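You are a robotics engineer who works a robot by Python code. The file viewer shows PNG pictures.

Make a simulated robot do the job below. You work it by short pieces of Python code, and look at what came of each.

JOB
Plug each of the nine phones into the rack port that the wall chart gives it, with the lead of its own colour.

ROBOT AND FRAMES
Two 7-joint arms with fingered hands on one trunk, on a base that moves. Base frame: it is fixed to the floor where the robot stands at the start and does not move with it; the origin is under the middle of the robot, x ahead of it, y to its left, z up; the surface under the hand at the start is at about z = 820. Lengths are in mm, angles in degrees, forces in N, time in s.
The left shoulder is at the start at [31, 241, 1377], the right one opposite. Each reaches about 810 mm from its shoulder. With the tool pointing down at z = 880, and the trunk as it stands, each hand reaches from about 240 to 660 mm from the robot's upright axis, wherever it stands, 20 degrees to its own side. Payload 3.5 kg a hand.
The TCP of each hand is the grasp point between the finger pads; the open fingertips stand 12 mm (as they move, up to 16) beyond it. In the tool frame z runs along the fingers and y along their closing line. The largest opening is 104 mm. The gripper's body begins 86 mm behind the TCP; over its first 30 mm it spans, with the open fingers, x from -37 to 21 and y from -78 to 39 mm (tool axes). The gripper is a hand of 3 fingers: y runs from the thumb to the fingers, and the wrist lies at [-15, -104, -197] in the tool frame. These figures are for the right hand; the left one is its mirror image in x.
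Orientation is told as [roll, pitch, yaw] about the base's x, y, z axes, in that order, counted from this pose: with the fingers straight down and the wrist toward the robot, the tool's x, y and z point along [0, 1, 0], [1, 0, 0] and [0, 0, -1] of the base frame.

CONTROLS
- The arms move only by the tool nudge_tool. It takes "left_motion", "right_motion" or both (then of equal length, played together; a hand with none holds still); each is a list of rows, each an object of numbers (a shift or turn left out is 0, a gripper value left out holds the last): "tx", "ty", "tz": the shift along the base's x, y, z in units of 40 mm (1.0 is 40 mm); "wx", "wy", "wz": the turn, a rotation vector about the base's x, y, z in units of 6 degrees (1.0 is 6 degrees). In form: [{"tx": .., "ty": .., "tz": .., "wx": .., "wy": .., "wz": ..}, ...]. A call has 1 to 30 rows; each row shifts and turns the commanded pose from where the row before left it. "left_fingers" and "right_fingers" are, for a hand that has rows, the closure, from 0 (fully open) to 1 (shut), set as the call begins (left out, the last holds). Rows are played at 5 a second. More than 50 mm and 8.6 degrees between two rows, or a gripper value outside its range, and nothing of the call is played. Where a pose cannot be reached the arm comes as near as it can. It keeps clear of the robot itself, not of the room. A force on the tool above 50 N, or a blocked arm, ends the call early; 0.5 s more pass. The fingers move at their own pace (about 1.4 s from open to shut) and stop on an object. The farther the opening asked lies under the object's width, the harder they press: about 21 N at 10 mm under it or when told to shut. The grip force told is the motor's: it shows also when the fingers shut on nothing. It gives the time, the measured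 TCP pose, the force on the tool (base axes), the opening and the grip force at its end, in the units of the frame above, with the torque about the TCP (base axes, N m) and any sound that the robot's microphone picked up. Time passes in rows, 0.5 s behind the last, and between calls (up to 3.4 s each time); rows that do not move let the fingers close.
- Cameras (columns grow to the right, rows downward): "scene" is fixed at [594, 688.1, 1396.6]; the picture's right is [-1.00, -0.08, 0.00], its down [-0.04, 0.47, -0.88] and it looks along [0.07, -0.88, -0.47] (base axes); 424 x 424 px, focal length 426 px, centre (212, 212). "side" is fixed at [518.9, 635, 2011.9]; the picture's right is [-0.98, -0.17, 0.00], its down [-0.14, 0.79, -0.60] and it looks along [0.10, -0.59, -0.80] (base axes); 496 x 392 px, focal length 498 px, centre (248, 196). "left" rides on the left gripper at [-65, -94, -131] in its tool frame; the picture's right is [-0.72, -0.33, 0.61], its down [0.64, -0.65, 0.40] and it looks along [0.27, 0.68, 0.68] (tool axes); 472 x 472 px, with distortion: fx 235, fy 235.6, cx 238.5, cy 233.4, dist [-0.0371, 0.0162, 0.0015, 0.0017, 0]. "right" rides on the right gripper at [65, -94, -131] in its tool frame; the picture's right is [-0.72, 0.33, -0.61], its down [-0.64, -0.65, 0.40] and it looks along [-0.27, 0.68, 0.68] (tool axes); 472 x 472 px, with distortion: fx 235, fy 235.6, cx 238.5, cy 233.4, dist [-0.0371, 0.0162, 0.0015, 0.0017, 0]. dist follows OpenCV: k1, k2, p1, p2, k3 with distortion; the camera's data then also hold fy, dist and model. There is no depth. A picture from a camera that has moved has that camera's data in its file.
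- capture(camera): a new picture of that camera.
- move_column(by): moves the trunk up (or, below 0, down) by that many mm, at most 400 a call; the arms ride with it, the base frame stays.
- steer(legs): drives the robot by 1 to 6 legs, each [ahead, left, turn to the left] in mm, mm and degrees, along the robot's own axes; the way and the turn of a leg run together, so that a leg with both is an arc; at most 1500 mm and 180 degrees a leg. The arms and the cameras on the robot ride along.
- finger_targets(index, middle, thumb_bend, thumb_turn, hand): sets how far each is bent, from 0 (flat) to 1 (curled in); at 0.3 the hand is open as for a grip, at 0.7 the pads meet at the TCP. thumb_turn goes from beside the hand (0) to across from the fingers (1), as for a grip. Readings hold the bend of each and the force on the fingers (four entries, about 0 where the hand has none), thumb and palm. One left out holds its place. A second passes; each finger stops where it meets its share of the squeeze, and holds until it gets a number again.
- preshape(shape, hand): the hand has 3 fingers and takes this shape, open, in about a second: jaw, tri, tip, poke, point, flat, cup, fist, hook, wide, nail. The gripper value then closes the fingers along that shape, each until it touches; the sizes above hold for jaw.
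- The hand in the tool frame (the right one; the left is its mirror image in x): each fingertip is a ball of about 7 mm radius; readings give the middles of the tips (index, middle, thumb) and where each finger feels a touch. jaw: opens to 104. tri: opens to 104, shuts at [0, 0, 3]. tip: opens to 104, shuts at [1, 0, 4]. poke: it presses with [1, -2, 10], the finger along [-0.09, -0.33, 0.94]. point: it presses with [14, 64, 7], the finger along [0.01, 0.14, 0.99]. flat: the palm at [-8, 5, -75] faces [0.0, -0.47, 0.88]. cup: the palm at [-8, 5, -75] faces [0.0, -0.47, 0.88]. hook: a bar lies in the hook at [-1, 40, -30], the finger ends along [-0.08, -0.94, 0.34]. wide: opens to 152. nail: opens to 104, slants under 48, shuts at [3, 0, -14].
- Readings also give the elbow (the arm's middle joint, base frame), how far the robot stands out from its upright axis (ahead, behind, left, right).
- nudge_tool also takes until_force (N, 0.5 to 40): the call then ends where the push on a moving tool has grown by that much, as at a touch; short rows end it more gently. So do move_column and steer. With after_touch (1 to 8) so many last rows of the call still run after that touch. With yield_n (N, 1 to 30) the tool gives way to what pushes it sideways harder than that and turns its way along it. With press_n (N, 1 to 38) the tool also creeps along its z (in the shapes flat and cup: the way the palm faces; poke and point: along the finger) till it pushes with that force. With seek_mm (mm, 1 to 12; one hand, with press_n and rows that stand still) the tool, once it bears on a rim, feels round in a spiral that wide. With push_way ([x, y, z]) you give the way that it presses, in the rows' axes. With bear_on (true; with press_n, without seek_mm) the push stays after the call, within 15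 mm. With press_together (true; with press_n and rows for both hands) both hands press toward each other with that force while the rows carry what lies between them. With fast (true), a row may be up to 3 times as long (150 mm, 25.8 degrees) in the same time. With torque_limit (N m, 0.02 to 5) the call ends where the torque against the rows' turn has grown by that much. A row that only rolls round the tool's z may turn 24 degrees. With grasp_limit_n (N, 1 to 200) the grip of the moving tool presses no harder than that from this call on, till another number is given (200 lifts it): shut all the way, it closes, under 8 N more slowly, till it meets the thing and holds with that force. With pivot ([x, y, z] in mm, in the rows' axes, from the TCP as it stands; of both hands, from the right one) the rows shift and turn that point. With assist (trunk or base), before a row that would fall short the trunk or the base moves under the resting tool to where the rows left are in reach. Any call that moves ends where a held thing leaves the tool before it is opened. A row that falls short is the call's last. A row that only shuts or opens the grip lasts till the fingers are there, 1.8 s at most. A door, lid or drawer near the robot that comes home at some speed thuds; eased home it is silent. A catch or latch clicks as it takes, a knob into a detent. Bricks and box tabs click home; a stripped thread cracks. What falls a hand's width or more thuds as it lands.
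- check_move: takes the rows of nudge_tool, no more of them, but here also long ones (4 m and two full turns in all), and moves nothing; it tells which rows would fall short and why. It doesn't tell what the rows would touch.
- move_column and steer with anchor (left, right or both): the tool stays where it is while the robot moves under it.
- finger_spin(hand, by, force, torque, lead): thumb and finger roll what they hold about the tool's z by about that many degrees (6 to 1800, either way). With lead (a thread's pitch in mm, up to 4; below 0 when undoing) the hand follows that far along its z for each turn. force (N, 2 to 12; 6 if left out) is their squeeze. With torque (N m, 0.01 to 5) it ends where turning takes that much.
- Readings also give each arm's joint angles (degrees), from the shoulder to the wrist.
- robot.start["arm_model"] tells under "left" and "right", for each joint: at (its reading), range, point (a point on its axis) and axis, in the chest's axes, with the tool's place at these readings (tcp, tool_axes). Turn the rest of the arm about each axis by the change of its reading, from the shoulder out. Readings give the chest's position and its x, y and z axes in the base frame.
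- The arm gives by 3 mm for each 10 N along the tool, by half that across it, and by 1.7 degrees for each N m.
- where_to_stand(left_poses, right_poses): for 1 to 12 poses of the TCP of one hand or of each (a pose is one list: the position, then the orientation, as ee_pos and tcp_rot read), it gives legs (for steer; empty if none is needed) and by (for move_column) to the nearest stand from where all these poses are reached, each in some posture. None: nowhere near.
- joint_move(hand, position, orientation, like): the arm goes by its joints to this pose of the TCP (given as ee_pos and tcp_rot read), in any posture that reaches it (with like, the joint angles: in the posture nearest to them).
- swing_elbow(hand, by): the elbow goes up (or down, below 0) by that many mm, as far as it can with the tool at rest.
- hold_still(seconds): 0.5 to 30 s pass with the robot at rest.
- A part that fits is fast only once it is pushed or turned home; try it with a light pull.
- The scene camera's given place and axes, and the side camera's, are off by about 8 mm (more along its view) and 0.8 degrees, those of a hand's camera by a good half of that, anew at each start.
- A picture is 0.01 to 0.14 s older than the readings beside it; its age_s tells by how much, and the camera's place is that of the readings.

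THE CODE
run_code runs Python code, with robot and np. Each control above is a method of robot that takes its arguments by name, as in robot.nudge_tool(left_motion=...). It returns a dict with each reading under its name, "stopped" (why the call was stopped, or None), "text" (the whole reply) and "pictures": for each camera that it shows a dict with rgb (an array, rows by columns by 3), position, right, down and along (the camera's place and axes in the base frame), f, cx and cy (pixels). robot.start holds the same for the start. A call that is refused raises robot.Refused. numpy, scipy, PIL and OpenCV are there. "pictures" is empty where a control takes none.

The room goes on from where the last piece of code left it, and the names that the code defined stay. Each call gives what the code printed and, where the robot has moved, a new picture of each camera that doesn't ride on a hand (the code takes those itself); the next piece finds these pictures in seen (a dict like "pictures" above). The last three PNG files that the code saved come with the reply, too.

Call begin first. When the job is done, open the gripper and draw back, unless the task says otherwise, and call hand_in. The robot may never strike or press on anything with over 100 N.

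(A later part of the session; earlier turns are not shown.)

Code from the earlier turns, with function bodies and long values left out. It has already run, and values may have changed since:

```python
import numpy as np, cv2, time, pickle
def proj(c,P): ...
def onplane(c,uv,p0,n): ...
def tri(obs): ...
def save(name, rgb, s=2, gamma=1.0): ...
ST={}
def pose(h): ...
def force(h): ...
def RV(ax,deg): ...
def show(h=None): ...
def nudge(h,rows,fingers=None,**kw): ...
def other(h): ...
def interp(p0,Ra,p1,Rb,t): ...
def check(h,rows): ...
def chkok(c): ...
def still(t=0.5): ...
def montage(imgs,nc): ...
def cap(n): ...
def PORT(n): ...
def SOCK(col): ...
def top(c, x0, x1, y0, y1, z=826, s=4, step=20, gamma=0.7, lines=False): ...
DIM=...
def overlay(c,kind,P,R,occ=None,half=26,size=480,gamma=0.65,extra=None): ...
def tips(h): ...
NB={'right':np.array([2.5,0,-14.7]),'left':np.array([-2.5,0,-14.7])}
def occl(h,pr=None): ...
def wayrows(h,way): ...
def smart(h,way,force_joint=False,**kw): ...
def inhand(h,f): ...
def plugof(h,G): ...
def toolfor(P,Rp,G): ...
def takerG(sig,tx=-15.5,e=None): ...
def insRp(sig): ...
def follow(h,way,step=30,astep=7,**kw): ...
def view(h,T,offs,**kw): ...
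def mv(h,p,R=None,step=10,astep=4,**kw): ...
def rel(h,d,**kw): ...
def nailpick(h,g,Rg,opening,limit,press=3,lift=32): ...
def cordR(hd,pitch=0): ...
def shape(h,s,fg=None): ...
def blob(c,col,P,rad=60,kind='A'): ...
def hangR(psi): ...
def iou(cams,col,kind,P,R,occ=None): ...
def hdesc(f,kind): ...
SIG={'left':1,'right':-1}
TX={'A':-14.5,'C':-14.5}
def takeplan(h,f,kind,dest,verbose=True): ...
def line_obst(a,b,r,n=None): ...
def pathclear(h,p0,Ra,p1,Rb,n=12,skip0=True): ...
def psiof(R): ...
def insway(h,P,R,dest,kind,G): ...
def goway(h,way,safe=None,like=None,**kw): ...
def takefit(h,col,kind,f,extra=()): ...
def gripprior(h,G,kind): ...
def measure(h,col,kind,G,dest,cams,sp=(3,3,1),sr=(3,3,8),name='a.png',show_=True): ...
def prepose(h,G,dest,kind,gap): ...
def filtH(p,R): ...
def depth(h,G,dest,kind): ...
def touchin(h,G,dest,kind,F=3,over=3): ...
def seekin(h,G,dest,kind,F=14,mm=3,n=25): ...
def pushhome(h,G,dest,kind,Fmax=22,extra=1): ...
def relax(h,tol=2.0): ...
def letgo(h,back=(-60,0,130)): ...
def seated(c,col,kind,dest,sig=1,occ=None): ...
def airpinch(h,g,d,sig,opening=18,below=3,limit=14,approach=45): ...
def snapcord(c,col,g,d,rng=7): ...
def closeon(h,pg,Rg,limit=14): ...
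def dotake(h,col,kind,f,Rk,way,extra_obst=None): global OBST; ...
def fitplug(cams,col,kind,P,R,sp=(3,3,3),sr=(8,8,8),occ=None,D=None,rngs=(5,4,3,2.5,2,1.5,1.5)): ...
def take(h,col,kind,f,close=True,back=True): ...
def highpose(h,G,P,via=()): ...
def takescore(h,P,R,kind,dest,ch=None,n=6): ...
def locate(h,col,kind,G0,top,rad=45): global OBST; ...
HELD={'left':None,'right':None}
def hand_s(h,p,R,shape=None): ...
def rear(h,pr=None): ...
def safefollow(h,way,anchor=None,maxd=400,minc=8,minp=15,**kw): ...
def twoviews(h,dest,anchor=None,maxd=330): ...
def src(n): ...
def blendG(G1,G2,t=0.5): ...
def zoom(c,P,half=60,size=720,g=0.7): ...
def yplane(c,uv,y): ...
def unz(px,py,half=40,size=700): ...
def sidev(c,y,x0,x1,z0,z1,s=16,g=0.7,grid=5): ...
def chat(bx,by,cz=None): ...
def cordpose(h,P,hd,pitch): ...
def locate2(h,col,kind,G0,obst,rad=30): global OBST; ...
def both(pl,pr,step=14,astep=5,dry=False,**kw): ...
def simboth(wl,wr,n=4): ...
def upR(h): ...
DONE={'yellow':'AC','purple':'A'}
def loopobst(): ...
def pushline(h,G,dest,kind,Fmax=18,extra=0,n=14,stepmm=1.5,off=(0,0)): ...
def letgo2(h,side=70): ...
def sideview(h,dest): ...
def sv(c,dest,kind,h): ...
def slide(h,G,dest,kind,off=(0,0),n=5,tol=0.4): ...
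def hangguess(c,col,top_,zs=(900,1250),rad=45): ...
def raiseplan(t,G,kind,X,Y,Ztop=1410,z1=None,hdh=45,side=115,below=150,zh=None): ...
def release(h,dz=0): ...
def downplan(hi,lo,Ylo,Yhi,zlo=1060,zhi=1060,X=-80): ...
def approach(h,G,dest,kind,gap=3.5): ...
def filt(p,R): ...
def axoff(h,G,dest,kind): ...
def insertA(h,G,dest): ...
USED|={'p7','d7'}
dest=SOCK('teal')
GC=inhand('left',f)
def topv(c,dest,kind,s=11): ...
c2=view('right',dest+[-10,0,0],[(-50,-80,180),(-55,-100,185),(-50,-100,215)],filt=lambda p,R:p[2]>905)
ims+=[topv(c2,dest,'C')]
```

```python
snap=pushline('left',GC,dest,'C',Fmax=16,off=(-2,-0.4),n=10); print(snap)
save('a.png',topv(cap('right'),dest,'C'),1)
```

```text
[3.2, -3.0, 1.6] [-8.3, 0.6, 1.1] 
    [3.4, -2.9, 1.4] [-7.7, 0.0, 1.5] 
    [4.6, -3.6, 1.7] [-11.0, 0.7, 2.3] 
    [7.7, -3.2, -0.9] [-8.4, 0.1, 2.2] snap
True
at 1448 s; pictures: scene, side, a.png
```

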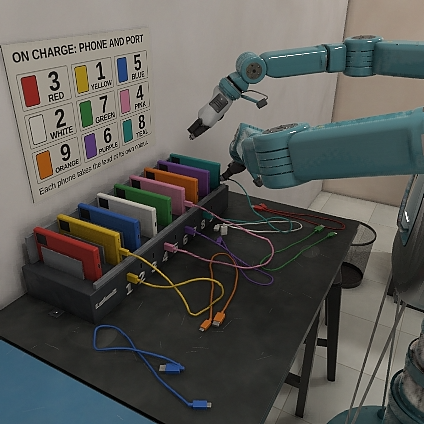

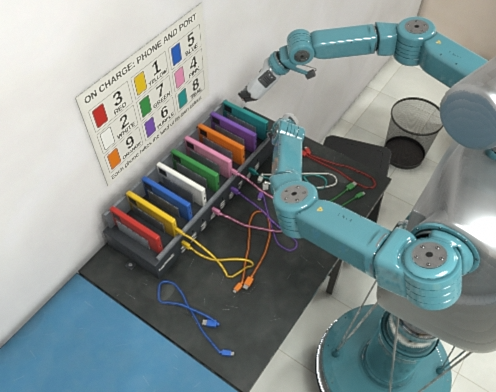

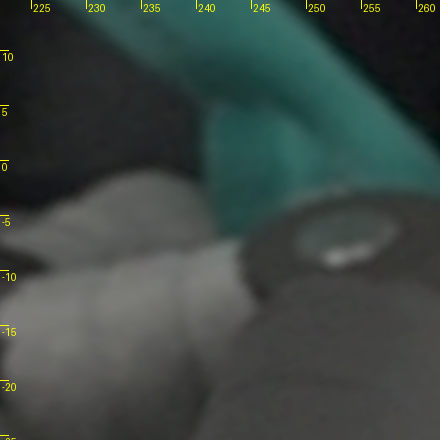

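```python
print(relax('left')); OBST=np.zeros((0,4))
rel('right',[0,-60,50],step=15)
letgo2('left',100); USED|={'s8'}; DONE['teal']='AC'; OBST=loopobst()
rel('right',[-110,-90,20],step=25)
rel('left',[-30,150,40],step=25)
cR=view('right',np.array([-170,-170,840.]),[(0,-60,330),(-40,-80,330),(-60,-100,340),(0,-120,350)],uvs=[(236,200),(280,160),(200,140),(236,120)])
cL=view('left',np.array([-170,40,825.]),[(0,0,310),(-40,20,310),(-60,40,320),(0,60,330)],uvs=[(236,200),(200,160),(280,140),(236,120)])
save('a.png',top(cR,-360,20,-390,0,z=822,s=2.2),1); save('b.png',top(cL,-340,-20,-140,240,z=822,s=2.6),1); show()
```

```text
[-1.4 -0.3  1.6]
left p [-86.8  53.4 983.4] y [-0.22 -0.58 -0.79] z [ 0.35  0.71 -0.61] F [-0.1 -0.5 -0.3] w 19.7 gf 0.0 q [  97.   15. -106.   80.   81.  -83.  -48.]
right p [ -75.2 -224.4 1023.9] y [-0.13  0.7  -0.7 ] z [ 0.35 -0.63 -0.69] F [ 0.2  0.1 -0.4] w 19.1 gf 0.0 q [ 102.   18. -103.   82.   85.  -79.  -44.]
at 1470 s; pictures: scene, side, a.png, b.png
```

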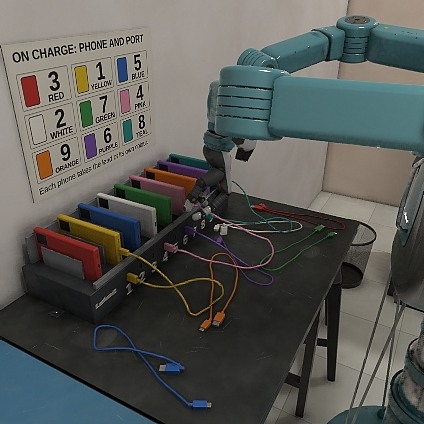

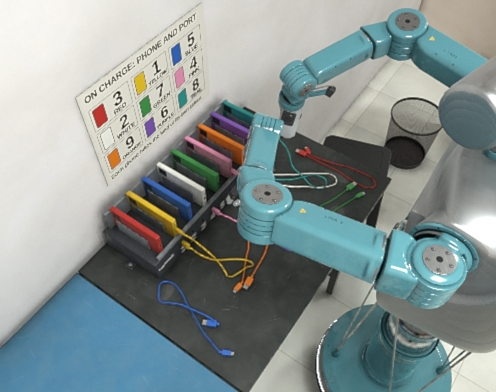

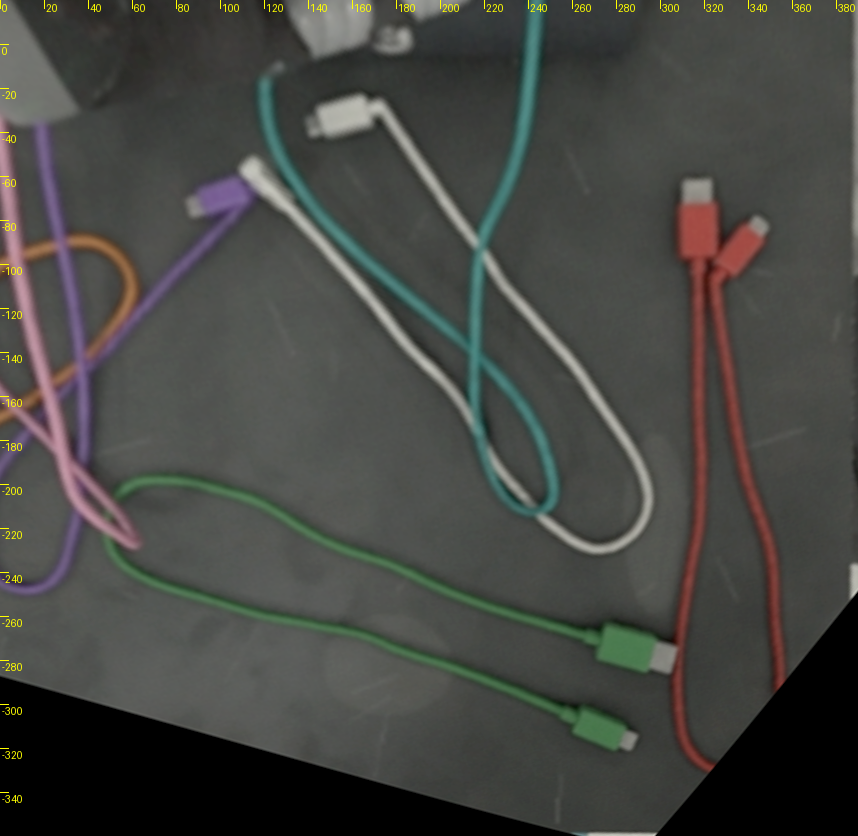

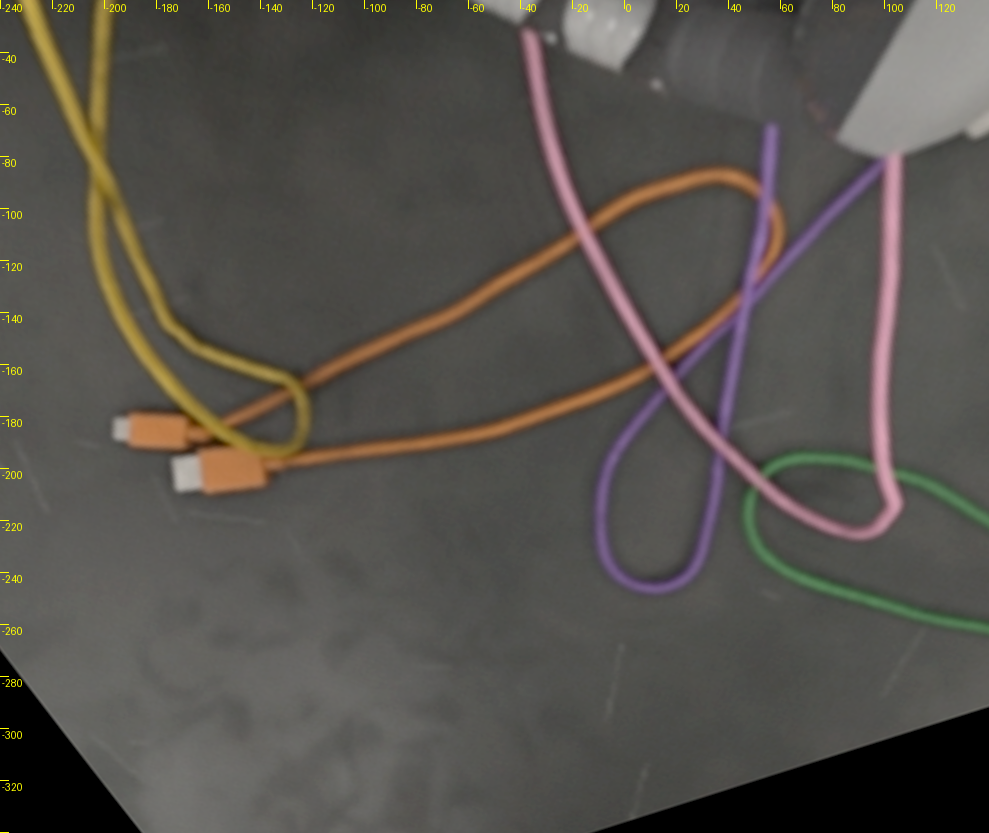

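```python
code='''
def pickcord(h,col,xy,hd,lift,opening=10,hover=150):
    global OBST
    OBST=np.zeros((0,4)); shape(h,'nail',1-opening/103.5)
    Rg=cordR(hd); g=np.array([xy[0],xy[1],828.]); pg=g-Rg@NB[h]
    way=[(pg+[0,0,hover],Rg),(pg,Rg)]+lift
    smart(h,way); mv(h,pg+[0,0,70],Rg,step=12); still(0.5); c=cap(h)
    g2=snapcord(c,col,np.array([xy[0],xy[1],822.]),Rg[:,0]); g2=onplane(c,proj(c,g2),np.array([0,0,822.]),np.array([0,0,1.]))
    save('b.png',top(c,xy[0]-50,xy[0]+50,xy[1]-50,xy[1]+50,z=822,s=4,step=10),1); print(' at',g2.round(1))
    nailpick(h,g2,Rg,opening,14,lift=20)
'''
open('lib34.py','w').write(code); exec(code)
OBST=np.zeros((0,4)); rel('right',[-20,-80,70],step=20); rel('left',[0,20,60],step=20)
lift=[cordpose('left',[-175,60,900],5,0),cordpose('left',[-150,70,990],-10,10),cordpose('left',[-135,70,1100],-30,25),cordpose('left',[-135,60,1330],-45,40)]
pickcord('left','orange',(-182,45),10,lift)
r=follow('left',lift[:2],step=7,astep=3,until_force=4); still(0.5)
save('a.png',cap('left')['rgb'],1.5)
```

```text
snap -2.3 [-2.  -0.4 -1. ]
 at [-184.4   44.2  822. ]
 down: err [-0.6  0.4 -0.5] tip z [827.7 828.3] F [0.3 0.1 4.8] touch [[-5.6, 16.0, -7.5], None, None] 
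 shut: w 0.1 gf 14.0 tip z [826.8 827.8] touch [[-7.2, 8.0, -5.9], None, None] 
 up: w 0.1 gf 14.0 touch None
at 1502 s; pictures: scene, side, b.png, a.png
```

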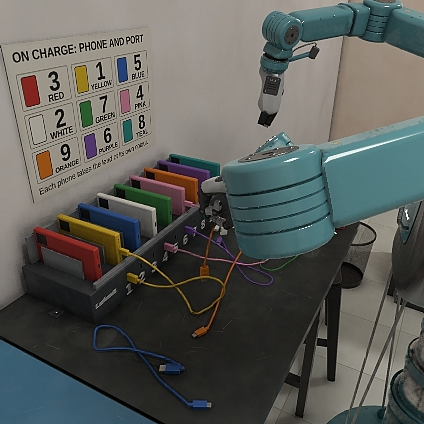

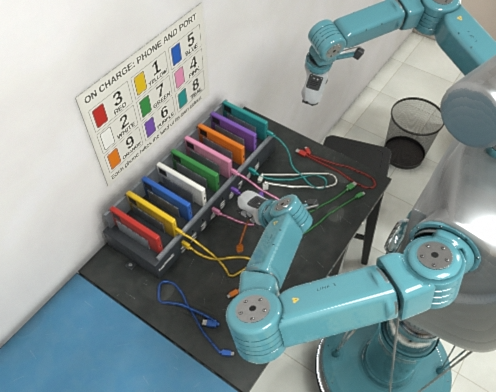

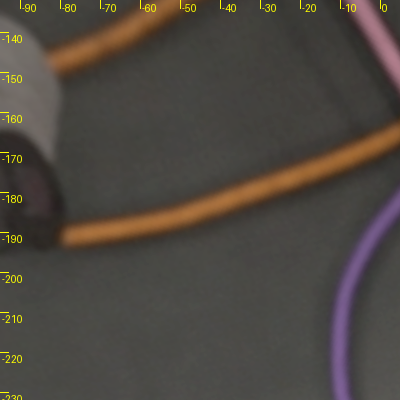

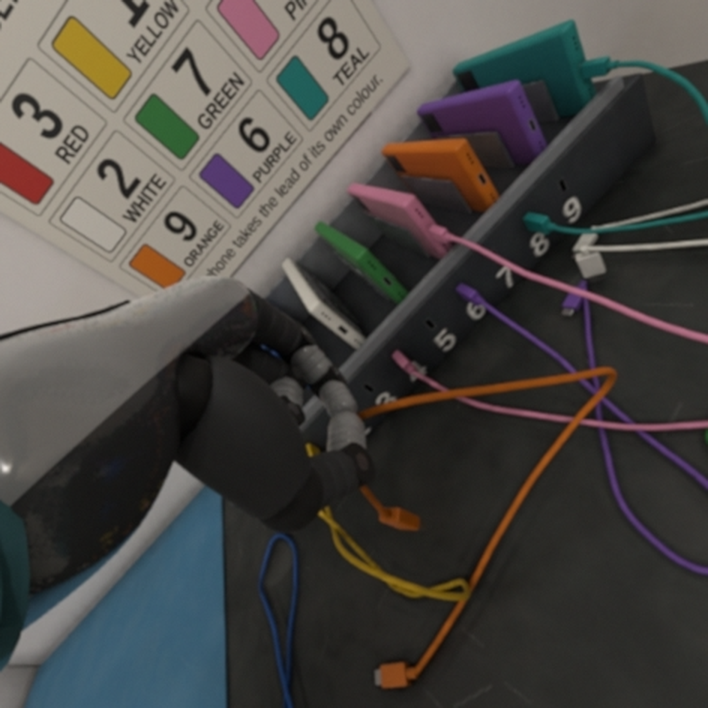

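```python
r=follow('left',[cordpose('left',[-170,60,1100],-30,25),cordpose('left',[-170,50,1230],-40,35),cordpose('left',[-150,40,1365],-45,40)],step=7,astep=3,until_force=4)
r=follow('left',[cordpose('left',[-145,-100,1365],-45,40)],step=6,astep=3)
still(4); top_=tips('left')[[0,2]].mean(0)
OBST=np.vstack([line_obst(top_-[0,0,400],top_,35),loopobst()])
cr=view('right',top_-[0,0,370],[(0,-220,60),(-30,-230,80),(30,-220,100)]); save('a.png',cr['rgb'],1.5); show()
```

```text
left p [-138.7 -104.8 1355.5] y [ 0.54 -0.54  0.65] z [ 0.46 -0.45 -0.76] F [ 0.4 -0.1 -0.5] w 0.1 gf 14.3 q [126.  40. -88. 117.  62. -40.  59.]
right p [ -38.3 -203.5  999.9] y [-0.06  0.97  0.25] z [ 0.46  0.25 -0.85] F [-0.1 -0.  -0.6] w 19.1 gf 0.1 q [ 74.  42. -79.  86. 112. -36. -78.]
at 1531 s; pictures: scene, side, a.png
```

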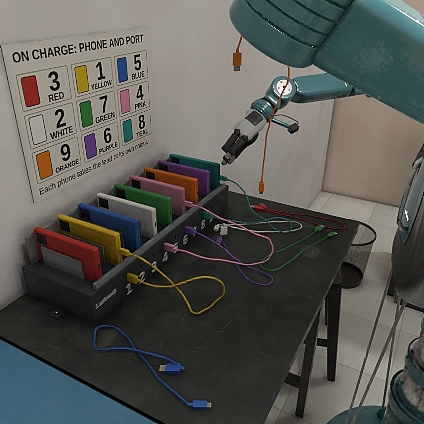

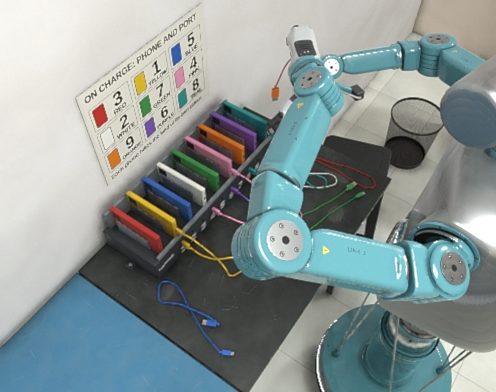

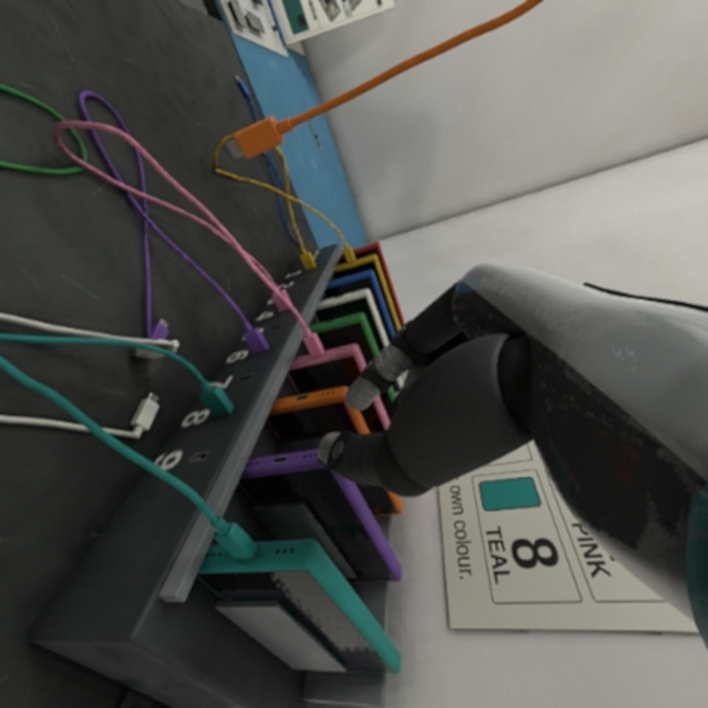

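```python
cs=cap('scene'); PC,e=tri([(cr,np.array([258,137])/1.5),(cs,np.array([261,187]))]); print(PC,e)
ob=np.vstack([line_obst(PC-[0,0,25],top_,28),loopobst()])
f=locate2('right','orange','C',PC,ob,rad=25)
sc,Rk,way,qs=takeplan('right',f,'C',SOCK('orange')); print(sc)
def spots(h,f,kind,dest,xs,ys):
    for x in xs: print(x,[(y,)+tuple(None if v is None else round(float(v)) for v in takescore(h,np.array([x,y,f['P'][2]]),f['R'],kind,dest)) for y in ys])
if sc>6: GC=dotake('right','orange','C',f,Rk,way,extra_obst=loopobst()); print(GC); show()
else: spots('right',f,'C',SOCK('orange'),(-145,-190,-230),(-100,-160,-220))
```

```text
[-161.19 -127.64  985.17] [array([3.6, 3.8]), array([1.3, 0.6])]
  cen [-163.4 -126.9  984.5] X [-0.02  0.02 -1.  ] psi 107 q 0.65 sd [0.2 0.2 0.4 5.2 1.5 0.7]
  option psi 107 score -99 pair -99 None
  option psi -73 score -23 pair 185 [  13.  -18.  -43.  111.  -59. -102.  104.]
-22.858526189684596
-145 [(-100, -11, -73), (-160, -15, -73), (-220, -10, -73)]
-190 [(-100, -25, -73), (-160, -32, -73), (-220, -5, 107)]
-230 [(-100, 9, 107), (-160, 6, 107), (-220, 6, 107)]
at 1536 s; pictures: scene, side, b.png
```

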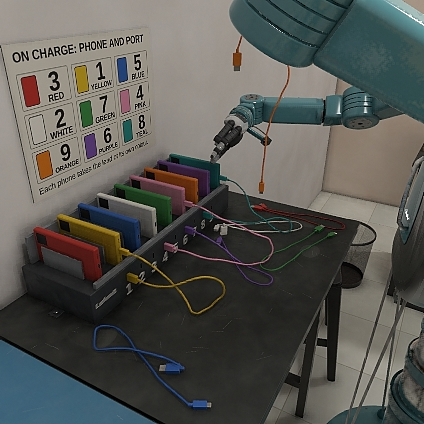

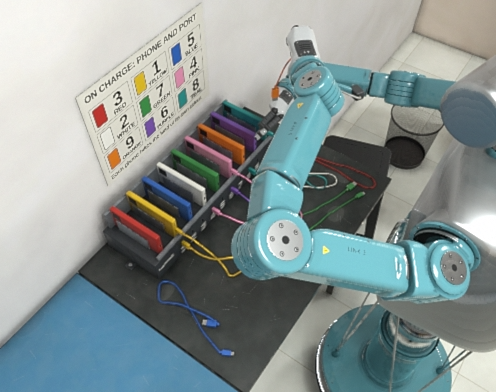

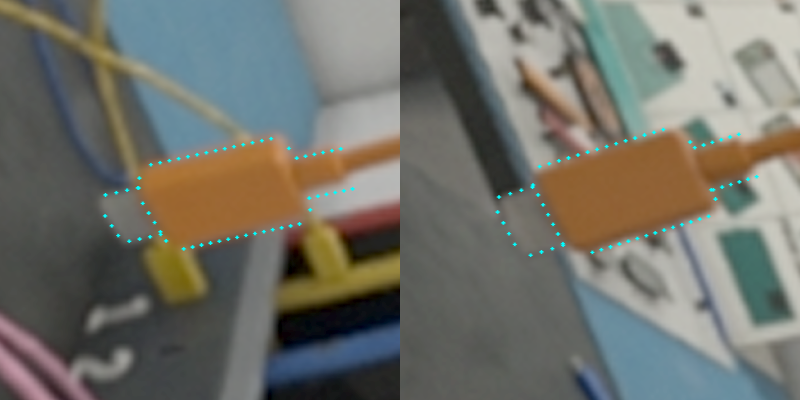

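```python
code='''
def shiftlead(h,col,kind,f,xy,dest,holderplug=False):
    """the other hand moves the hanging lead; h refits and plans"""
    global OBST
    o=other(h); s=1 if h=='left' else -1; OBST=np.zeros((0,4)); D=np.array([xy[0]-f['P'][0],xy[1]-f['P'][1],xy[2]-f['P'][2] if len(xy)>2 else 0.])
    p=pose(h)[0]; yy=max(f['P'][1]*s,xy[1]*s)+150
    if p[1]*s<yy: mv(h,np.array([p[0]-10,yy*s,max(p[2]+30,1050)]),step=20)
    c=check(o,wayrows(o,[(pose(o)[0]+D,pose(o)[1])]))
    if not chkok(c): raise Exception(c['text'][:300])
    rel(o,D,step=6); still(4); tp=rear(o) if HELD[o] else tips(o)[[0,2]].mean(0); PC=f['P']+[0,0,11]+D
    f=locate2(h,col,kind,PC,np.vstack([line_obst(PC-[0,0,25],tp,28),loopobst()]),rad=25)
    return (f,)+takeplan(h,f,kind,dest)
'''
open('lib35.py','w').write(code); exec(code)
f,sc,Rk,way,qs=shiftlead('right','orange','C',f,(-232,-115),SOCK('orange')); print(sc)
if sc>5: GC=dotake('right','orange','C',f,Rk,way,extra_obst=loopobst()); print(GC); show()
```

```text
cen [-231.6 -114.2  983.4] X [-0.01 -0.04 -1.  ] psi 60 q 0.53 sd [0.3 0.3 0.4 4.2 1.7 1.2]
  option psi 60 score 34 pair 224 [ 55.  32. -57.  98.  96. -68.   4.]
  option psi -120 score -99 pair -99 None
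33.98006316741969
 refit cen [-233.  -112.4  983.3] X [ 0.01 -0.01 -1.  ] psi 62 q 0.53 sd [1.1 0.7 0.8 5.4 1.8 1.8] moved [-1.1  2.  -0. ]
 take: tips in plug [[-14.6, 0.6, 18.2], [-15.9, -1.1, -19.0]] q 0.66
 shut: w 4.2 gf 21.3 touch [[0.9, 2.8, 1.9], None, [-1.5, -3.9, 2.2]] [[2.3, 4.3, 3.0], [-7.6, -2.4, -58.0], [-0.8, -6.4, 1.3]]
(array([-9.58, -1.05, 14.71]), array([[-0.64,  0.77,  0.  ],
       [ 0.  , -0.  ,  1.  ],
       [ 0.77,  0.64,  0.  ]]))
left p [-206.5  -91.5 1355.6] y [ 0.54 -0.54  0.65] z [ 0.46 -0.45 -0.76] F [-0.2 -0.2 -0.8] w 0.1 gf 14.2 q [130.  46. -85. 130.  62. -46.  68.]
right p [-231.7 -114.3  989.8] y [0.47 0.88 0.  ] z [-0.55  0.3  -0.78] F [ 0.7 -0.2 -0.4] w 4.2 gf 21.3 q [ 79.  37. -92.  98. 120. -46.  -8.]
at 1563 s; pictures: scene, side, b.png, a.png
```

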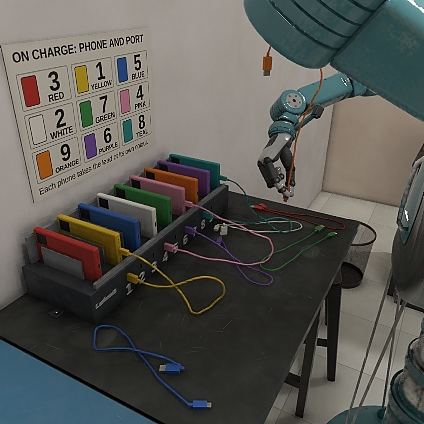

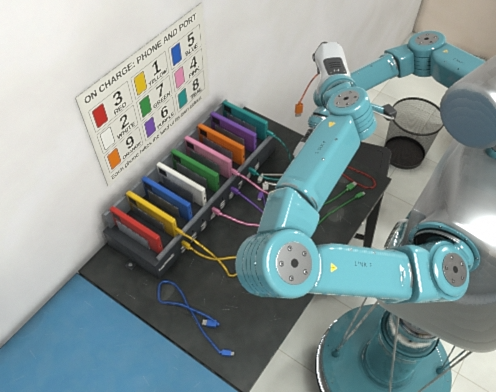

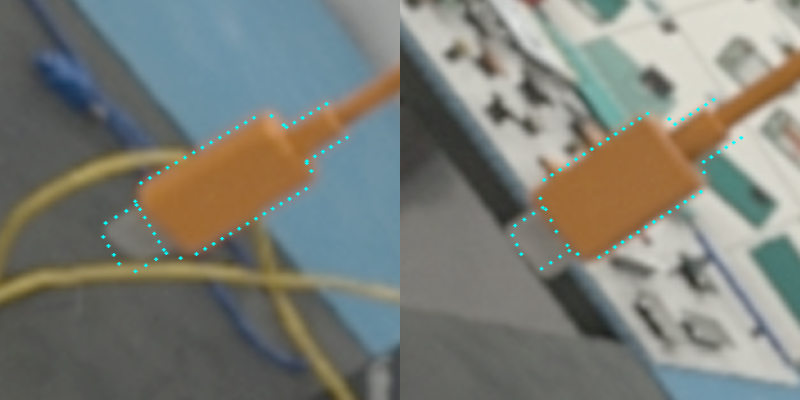

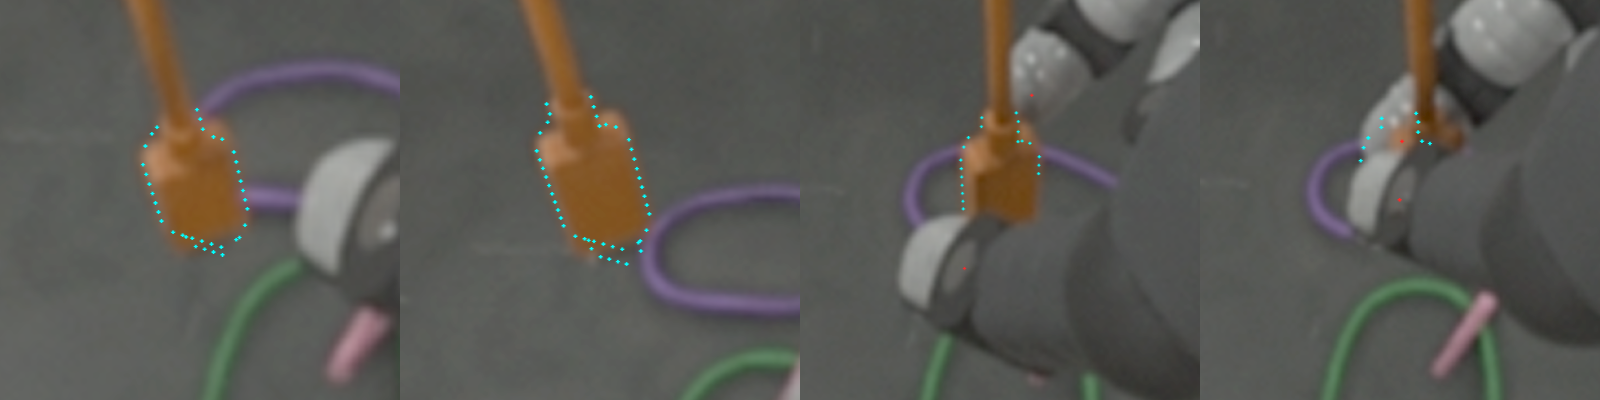

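```python
nudge('right',[{}]*5,fingers=0.72); p,R=pose('right'); mv('right',p-55*R[:,2],step=8); still(3); c0=cap('right')
code='''
def locate2(h,col,kind,G0,obst,rad=30,extra=()):
    global OBST,LC
    s=1 if h=='left' else -1; OBST=obst; G0=np.array(G0,float)
    c1=view(h,G0,[(-140,100*s,70),(-130,120*s,100),(-110,140*s,60),(-90,160*s,90),(-70,170*s,50),(-20,190*s,60)],minc=20)
    c2=view(h,G0,[(70,160*s,50),(60,160*s,110),(90,150*s,60),(40,190*s,120)],minc=20)
    cams=[c for c in (c1,c2) if c is not None]+list(extra); LC=cams
    f=findhang2(cams,col,kind,G0,rad=rad); print(' ',hdesc(f,kind),'views',[round(float(np.degrees(np.arctan2(*(c['position']-G0)[1::-1])))) for c in cams])
    save('b.png',montage([overlay(k,kind,f['P'],f['R'],None,half=30,size=330) for k in cams],len(cams)),1); return f
def findhang2(cams,col,kind,guess,rad=50,occ=None,cen=None):
    if cen is None: cen,e=tri([(c,blob(c,col,np.array(guess,float),rad)) for c in cams])
    best=[]
    for psi in range(0,180,20):
        R=hangR(psi); f=fitplug(cams,col,kind,cen+R[:,0]*DIM[kind]['L']/2,R,sp=(4,4,4),sr=(10,6,6),occ=occ,rngs=(5,4,3,2,1.5))
        best.append((f['q']+iou(cams,col,kind,f['P'],f['R']),f))
    print('  psi scores',[(int(np.degrees(np.arctan2(f['R'][1,2],f['R'][0,2]))%180),round(float(q),2)) for q,f in best])
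    best.sort(key=lambda x:-x[0]); f=best[0][1]
    return fitplug(cams,col,kind,f['P'],f['R'],sp=(2,2,2),sr=(10,6,6),occ=occ,rngs=(3,2,1.5,1.5))
'''
open('lib36.py','w').write(code); exec(code)
top_=tips('left')[[0,2]].mean(0); PC=f['P']+[0,0,11]
f=locate2('right','orange','C',PC,np.vstack([line_obst(PC-[0,0,25],top_,22),loopobst()]),rad=25,extra=[c0])
sc,Rk,way,qs=takeplan('right',f,'C',SOCK('orange')); print(sc)
```

```text
psi scores [(162, 1.06), (29, 0.97), (53, 1.11), (65, 1.11), (88, 1.15), (101, 1.17), (124, 1.12), (136, 1.13), (142, 1.12)]
  cen [-232.1 -116.1  983.6] X [ 0.01  0.04 -1.  ] psi 98 q 0.45 sd [0.3 0.2 0.5 5.  1.9 0.6] views [-96, -68, -84]
  option psi 98 score 20 pair 235 [ 70.  16. -71.  67. 117. -90. -37.]
  option psi -82 score -99 pair -99 None
19.713381723871677
at 1574 s; pictures: scene, side, b.png
```

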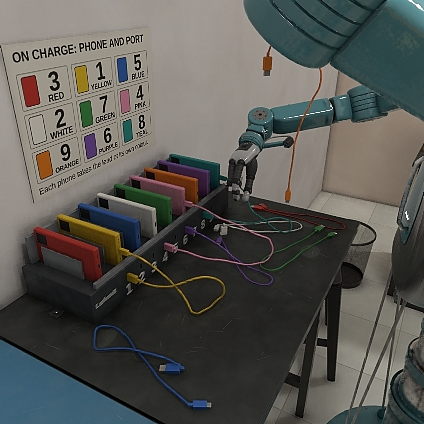

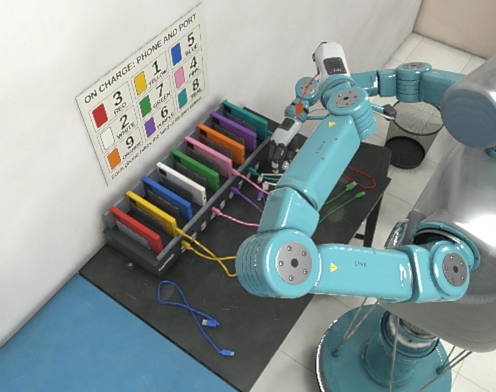

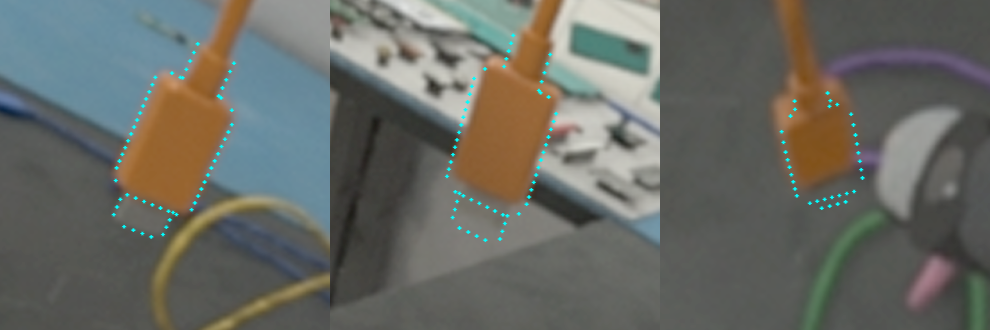

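```python
still(8)
f=locate2('right','orange','C',PC,np.vstack([line_obst(PC-[0,0,25],top_,22),loopobst()]),rad=25)
sc,Rk,way,qs=takeplan('right',f,'C',SOCK('orange')); print(sc)
if sc>5: GC=dotake('right','orange','C',f,Rk,way,extra_obst=loopobst()); print(GC); show()
```

```text
psi scores [(167, 0.99), (29, 1.05), (58, 1.23), (69, 1.28), (88, 1.23), (102, 1.27), (112, 1.26), (130, 1.19), (143, 1.19)]
  cen [-233.2 -112.1  982.5] X [-0.   -0.01 -1.  ] psi 74 q 0.53 sd [0.4 0.3 0.6 5.7 2.1 1.1] views [-97, -67]
  option psi 74 score 35 pair 230 [ 61.  27. -64.  87. 107. -73. -13.]
  option psi -106 score -99 pair -99 None
34.84149767431802
 refit cen [-234.7 -111.5  982.9] X [ 0.01  0.   -1.  ] psi 77 q 0.40 sd [1.1 0.7 0.8 5.6 2.  1.8] moved [-1.4  0.7  0.5]
 take: tips in plug [[-14.5, 1.7, 17.4], [-15.0, 2.4, -20.8]] q 0.49
 take: tips in plug [[-13.6, 0.9, 19.4], [-14.0, 1.5, -18.8]] q 0.61
 shut: w 5.7 gf 21.3 touch [[0.7, 4.3, 3.0], None, [1.1, -2.2, 3.2]] [[1.0, 9.1, 3.7], [-8.8, -2.3, -58.2], [0.1, -6.4, 2.2]]
(array([-10.29,   1.35,  13.34]), array([[-0.64,  0.76,  0.  ],
       [ 0.  , -0.  ,  1.  ],
       [ 0.76,  0.64,  0.  ]]))
left p [-206.5  -91.5 1355.6] y [ 0.54 -0.54  0.65] z [ 0.46 -0.45 -0.76] F [-0.2 -0.3  0. ] w 0.1 gf 14.1 q [130.  46. -85. 130.  62. -46.  68.]
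right p [-232.4 -110.   988.8] y [0.21 0.98 0.01] z [-0.62  0.14 -0.77] F [ 0.8  0.2 -0.2] w 5.7 gf 21.3 q [ 77.  29. -87.  84. 126. -63. -24.]
at 1600 s; pictures: scene, side, b.png, a.png
```

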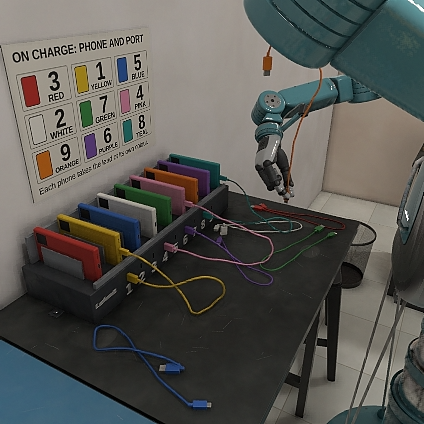

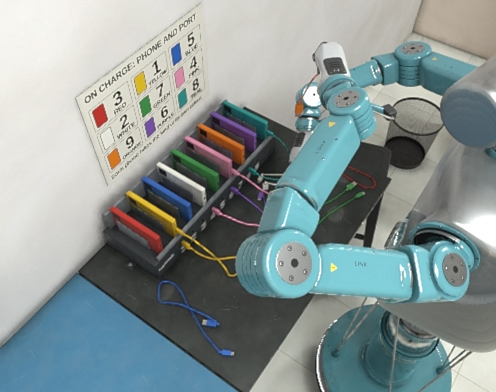

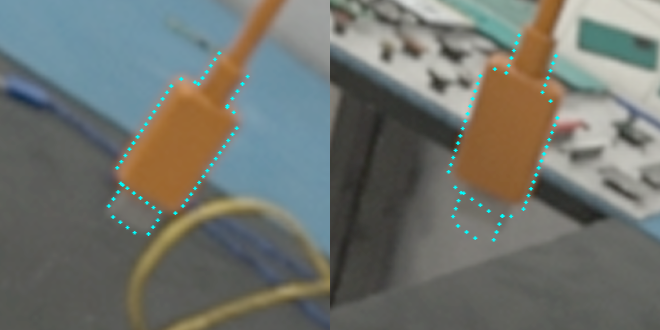

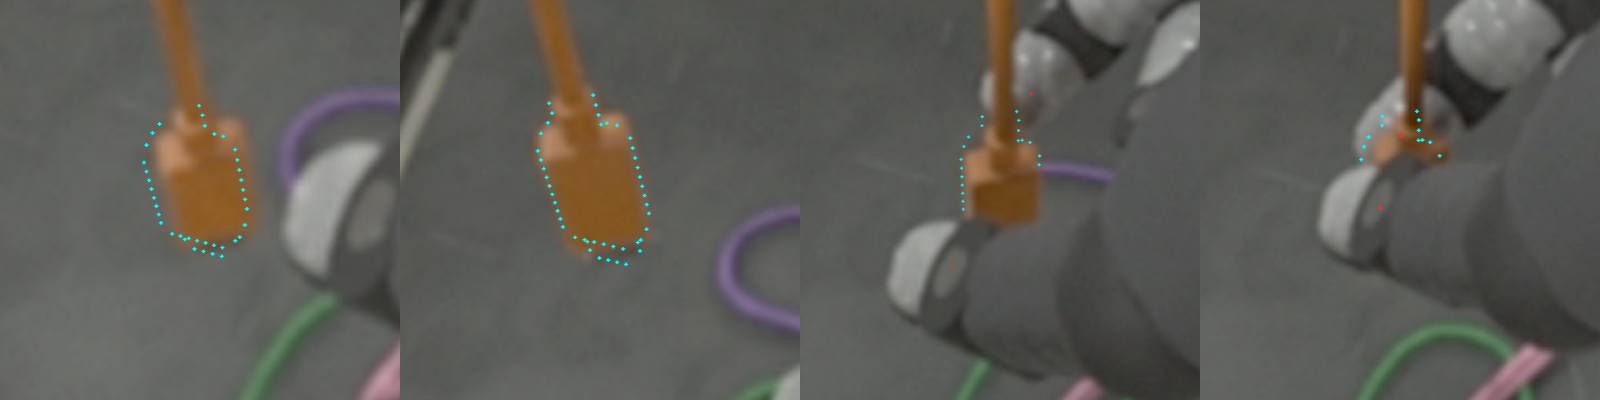

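```python
P,R=plugof('right',GC)
nudge('right',[{}]*6,fingers=0.77); still(2.5); c=cap('right')
best=[]
for a in (-40,-20,0,20,40):
    Ra=RV([0,0,1],a)@R; ff=fitplug([c],'orange','C',P,Ra,sp=(0.6,3,3),sr=(10,3,3),occ=occl('right')); best.append(ff); print(hdesc(ff,'C'))
save('a.png',np.hstack([zoom(c,P+[0,0,11],30,500),overlay(c,'C',P,R,occl('right'),half=30,size=500,extra=tips('right'))]),1)
```

```text
cen [-233.8 -108.3  983. ] X [ 0.02 -0.01 -1.  ] psi 41 q 0.49 sd [0.6 1.5 0.8 8.2 2.4 2.6]
cen [-232.9 -109.1  982.9] X [ 0.04  0.01 -1.  ] psi 57 q 0.60 sd [0.6 1.3 1.1 8.8 2.4 2.4]
cen [-232.5 -110.3  982.9] X [ 0.04  0.02 -1.  ] psi 77 q 0.72 sd [0.6 0.9 1.2 8.4 2.6 2. ]
cen [-232.3 -111.7  982.9] X [ 0.03  0.03 -1.  ] psi 96 q 0.60 sd [0.6 0.8 1.3 6.9 2.7 2. ]
cen [-232.6 -110.1  982.9] X [ 0.04  0.03 -1.  ] psi 118 q 0.67 sd [0.6 0.8 1.3 8.8 2.8 1.9]
at 1605 s; pictures: scene, side, a.png
```

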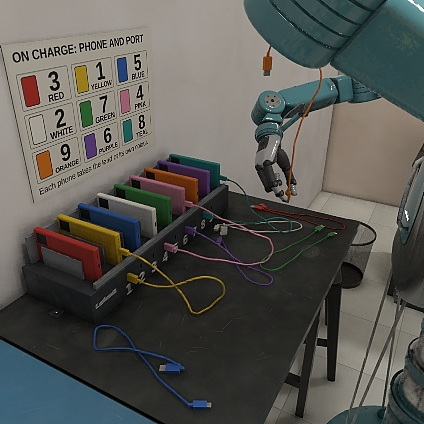

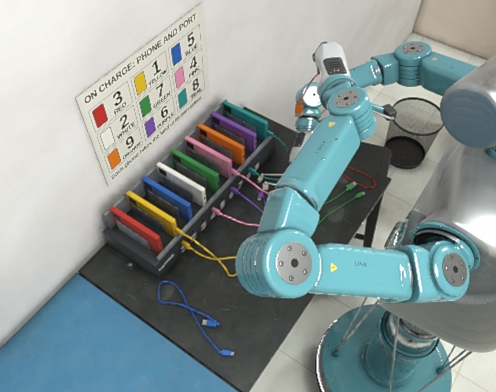

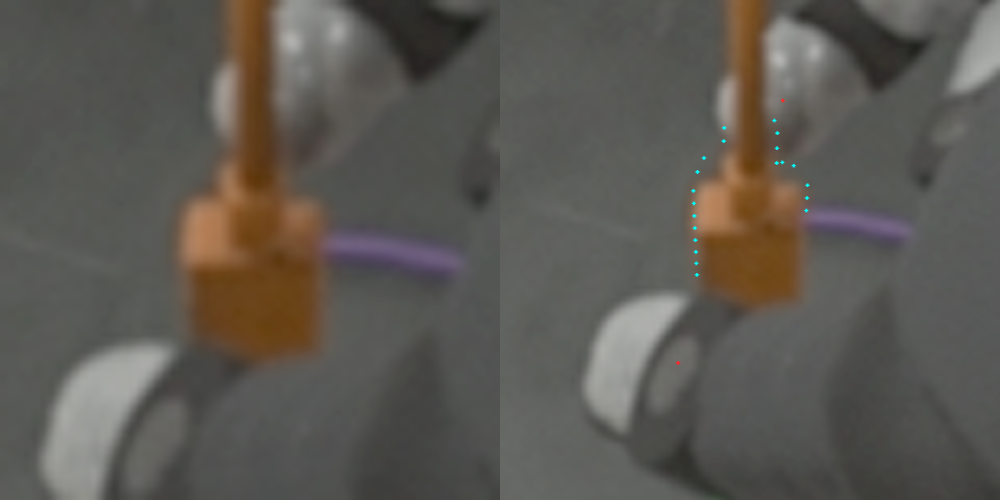

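```python
ff=best[3]; Gt=takerG(SIG['right'],TX['C']); Rk=RV([0,0,1],17)@R
pt,Rt=toolfor(ff['P'],Rk,Gt); mv('right',pt,Rt,step=2,astep=2); still(1.0); c=cap('right')
ff=fitplug([c],'orange','C',ff['P'],Rk,sp=(0.5,2,2),sr=(4,2,2),occ=occl('right')); print(hdesc(ff,'C'),((tips('right')-ff['P'])@ff['R']).round(1))
ims=[overlay(c,'C',ff['P'],ff['R'],occl('right'),half=30,size=450,extra=tips('right'))]
m=((tips('right')[[0,2]].mean(0)-ff['P'])@ff['R']); e=np.array([TX['C']-m[0],-m[1],-m[2]]); print(e)
if np.abs(e).max()>1.2: rel('right',ff['R']@e,step=1); still(0.6)
GC=inhand('right',ff)
r=nudge('right',[{}]*6,fingers=1.0,grasp_limit_n=200); print(ST['right_grip_width'],ST['right_fingertips'],r.get('right_touch')); GC=gripprior('right',GC,'C')
ims.append(overlay(cap('right'),'C',*plugof('right',GC),occl('right'),half=30,size=450,extra=tips('right'))); save('a.png',np.hstack(ims),1)
```

```text
cen [-233.4 -112.9  982.8] X [ 0.02  0.02 -1.  ] psi 95 q 0.78 sd [0.5 0.7 0.9 3.9 1.8 1.5] [[-15.8  -0.8  20.3]
 [-48.3 -40.4  -2.4]
 [-16.6  -1.9 -18.2]]
[ 1.69  1.36 -1.09]
2.9 [[1.5, 5.9, 3.1], [-7.8, -2.7, -57.2], [-0.1, -9.0, 1.9]] [[1.0, 3.7, 3.9], None, [-0.7, -4.3, 2.5]]
at 1612 s; pictures: scene, side, a.png
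```

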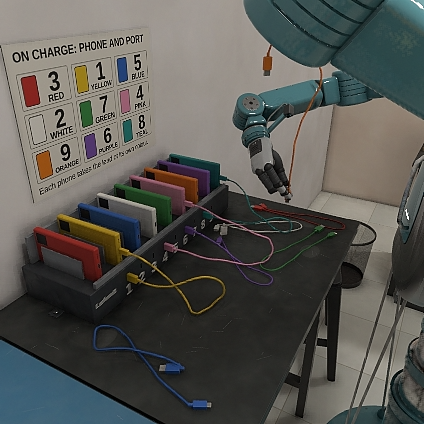

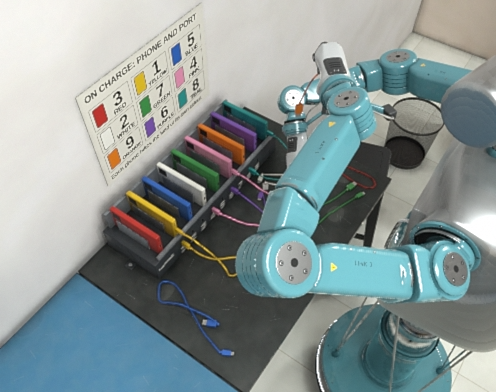

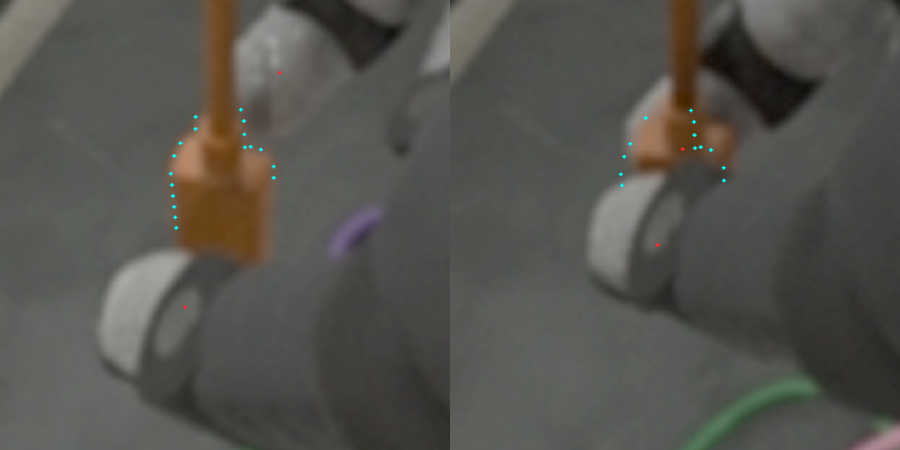

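```python
HELD['right']=(GC,'C'); OBST=np.zeros((0,4))
code='''
def raiseplan(t,G,kind,X,Y,Ztop=1410,z1=None,hdh=45,side=115,below=150,zh=None,leg=None):
    o=other(t); s=1 if t=='left' else -1; P,R=plugof(t,G); z1=P[2]+70 if z1 is None else z1
    Ri=insRp(SIG[t]); psi=psiof(R); wt=[];wo=[]
    H=tips(o)[[0,2]].mean(0); hd=hdh*s; zh=[H[2]-10]*3 if zh is None else zh
    if leg is None: leg=np.linalg.norm(H-rear(t))
    P1=np.array([P[0]*.5+X*.5,P[1]*.5+Y*.5,z1-20]); wt.append(toolfor(P1,RV([0,0,1],-psi*0.6)@R,G)); wo.append(cordpose(o,[P1[0]-10,P1[1]-s*side,zh[0]],hd,40))
    P2=np.array([X,Y,z1+20]); wt.append(toolfor(P2,Ri,G)); wo.append(cordpose(o,[X-50,Y-s*side,zh[1]],hd,40))
    P3=np.array([X,Y,Ztop-130]); wt.append(toolfor(P3,interp(P2,Ri,P2,upR(t),0.6)[1],G)); wo.append(cordpose(o,[X-50,Y-s*side,zh[2]],hd,35))
    P4=np.array([X,Y,Ztop]); wt.append(toolfor(P4,upR(t),G)); wo.append(cordpose(o,[X-55,Y-s*(side-70),Ztop-below],hd,30))
    wl,wr=(wt,wo) if t=='left' else (wo,wt); S=simboth(wl,wr)
    d=[round(np.linalg.norm(rear(t,a)-(b[0]+b[1]@NB[o]))) for a,b in zip(S[t+'_w'],S[o+'_w'])]
    print(' scores',S['left'],S['right'],'pair',S['pair'],'tether',d); ok=min(S['pair'])>25 and max(d[1:])<leg-5 and len(S['pair'])==17
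    for h,w in (('left',wl),('right',wr)):
        c=check(h,wayrows(h,w))
        if not chkok(c): print(' ',h,c['text'][:250]); ok=False
    return wl,wr,ok
'''
open('lib37.py','w').write(code); exec(code)
wl,wr,ok=raiseplan('right',GC,'C',-95,-110,Ztop=1460,side=130,below=325,zh=[1310,1270,1190]); print(ok)
if ok:
    for a,b in zip(wl,wr): both(a,b,step=12,astep=4)
    still(0.8); save('a.png',np.hstack([cap('left')['rgb'],cap('right')['rgb']]),1.2); show()
```

```text
scores 11 23 pair [231, 227, 226, 226, 225, 200, 170, 155, 150, 98, 70, 66, 114, 138, 166, 200, 237] tether [367, 343, 322, 304, 289, 275, 264, 255, 246, 181, 139, 145, 193, 218, 250, 286, 326]
True
left p [-143.4  -52.4 1122.9] y [ 0.61 -0.61  0.51] z [ 0.36 -0.36 -0.86] F [0.5 0.7 0. ] w 0.1 gf 13.8 q [ 95.  51. -94. 129.  31. -37.  64.]
right p [-109.7 -115.1 1458. ] y [-0.33  0.94  0.01] z [ 0.84  0.3  -0.44] F [-0.7 -0.4  0.1] w 2.3 gf 21.1 q [137.  35. -90.  91. 121. -43. -67.]
at 1629 s; pictures: scene, side, a.png
```

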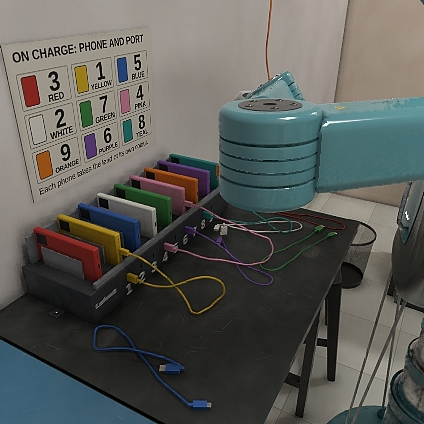

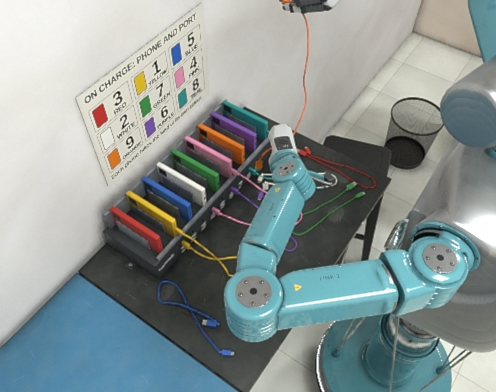

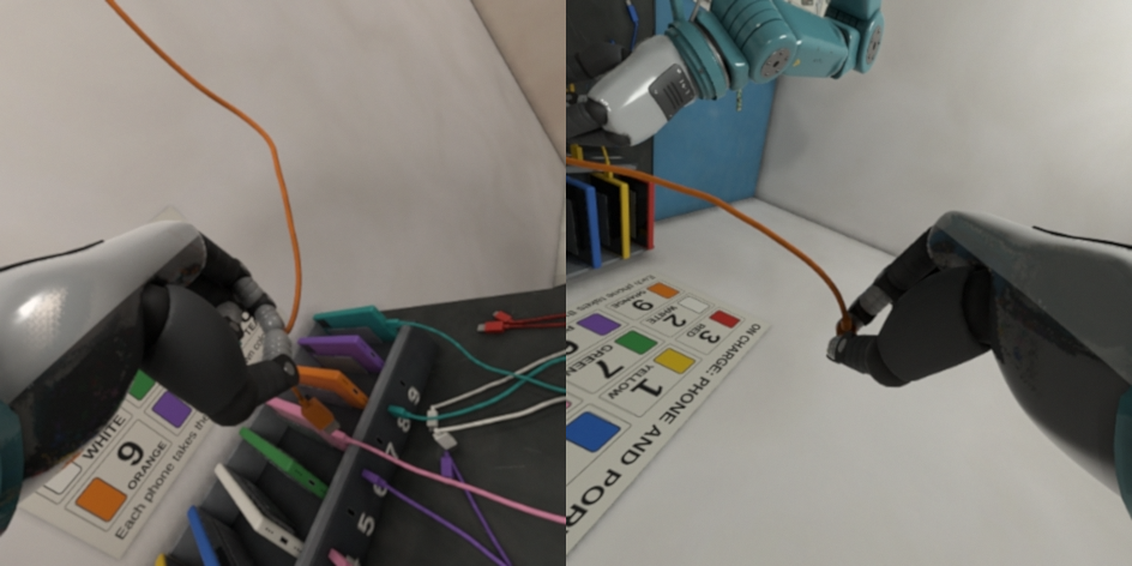

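```python
code='''
def release2(h,dz=-20):
    tp=rear(other(h)); H=tips(h)[[0,2]].mean(0); s=1 if h=='left' else -1
    rel(h,[tp[0]-30-H[0],tp[1]+s*5-H[1],0],step=7); still(1.0); release(h,dz); shape(h,'tip',0.77); still(5)
def autolocate(h,col,kind,zguess=None):
    o=other(h); tp=rear(o) if HELD[o] else tips(o)[[0,2]].mean(0)
    G0=np.array([tp[0]-22,tp[1],tp[2]-468 if zguess is None else zguess])
    return locate2(h,col,kind,G0,np.vstack([line_obst(G0-[0,0,35],tp,32),loopobst()]),rad=42)
'''
open('lib38.py','w').write(code); exec(code)
release2('left'); f=autolocate('left','orange','A'); print(rear('right'))
sc,Rk,way,qs=takeplan('left',f,'A',PORT(9)); print(sc)
```

```text
psi scores [(15, 1.13), (20, 1.2), (21, 1.22), (80, 1.44), (83, 1.46), (86, 1.47), (91, 1.45), (98, 1.33), (145, 0.94)]
  cen [-166.8 -128.3  983.1] X [-0.02  0.01 -1.  ] psi 85 q 0.58 sd [0.2 0.2 0.2 2.8 0.7 0.5] views [146, 72]
[-122.83 -120.94 1452.45]
  option psi 85 score -99 pair -99 None
  option psi -95 score -99 pair -99 None
-114
at 1652 s; pictures: scene, side, b.png
```

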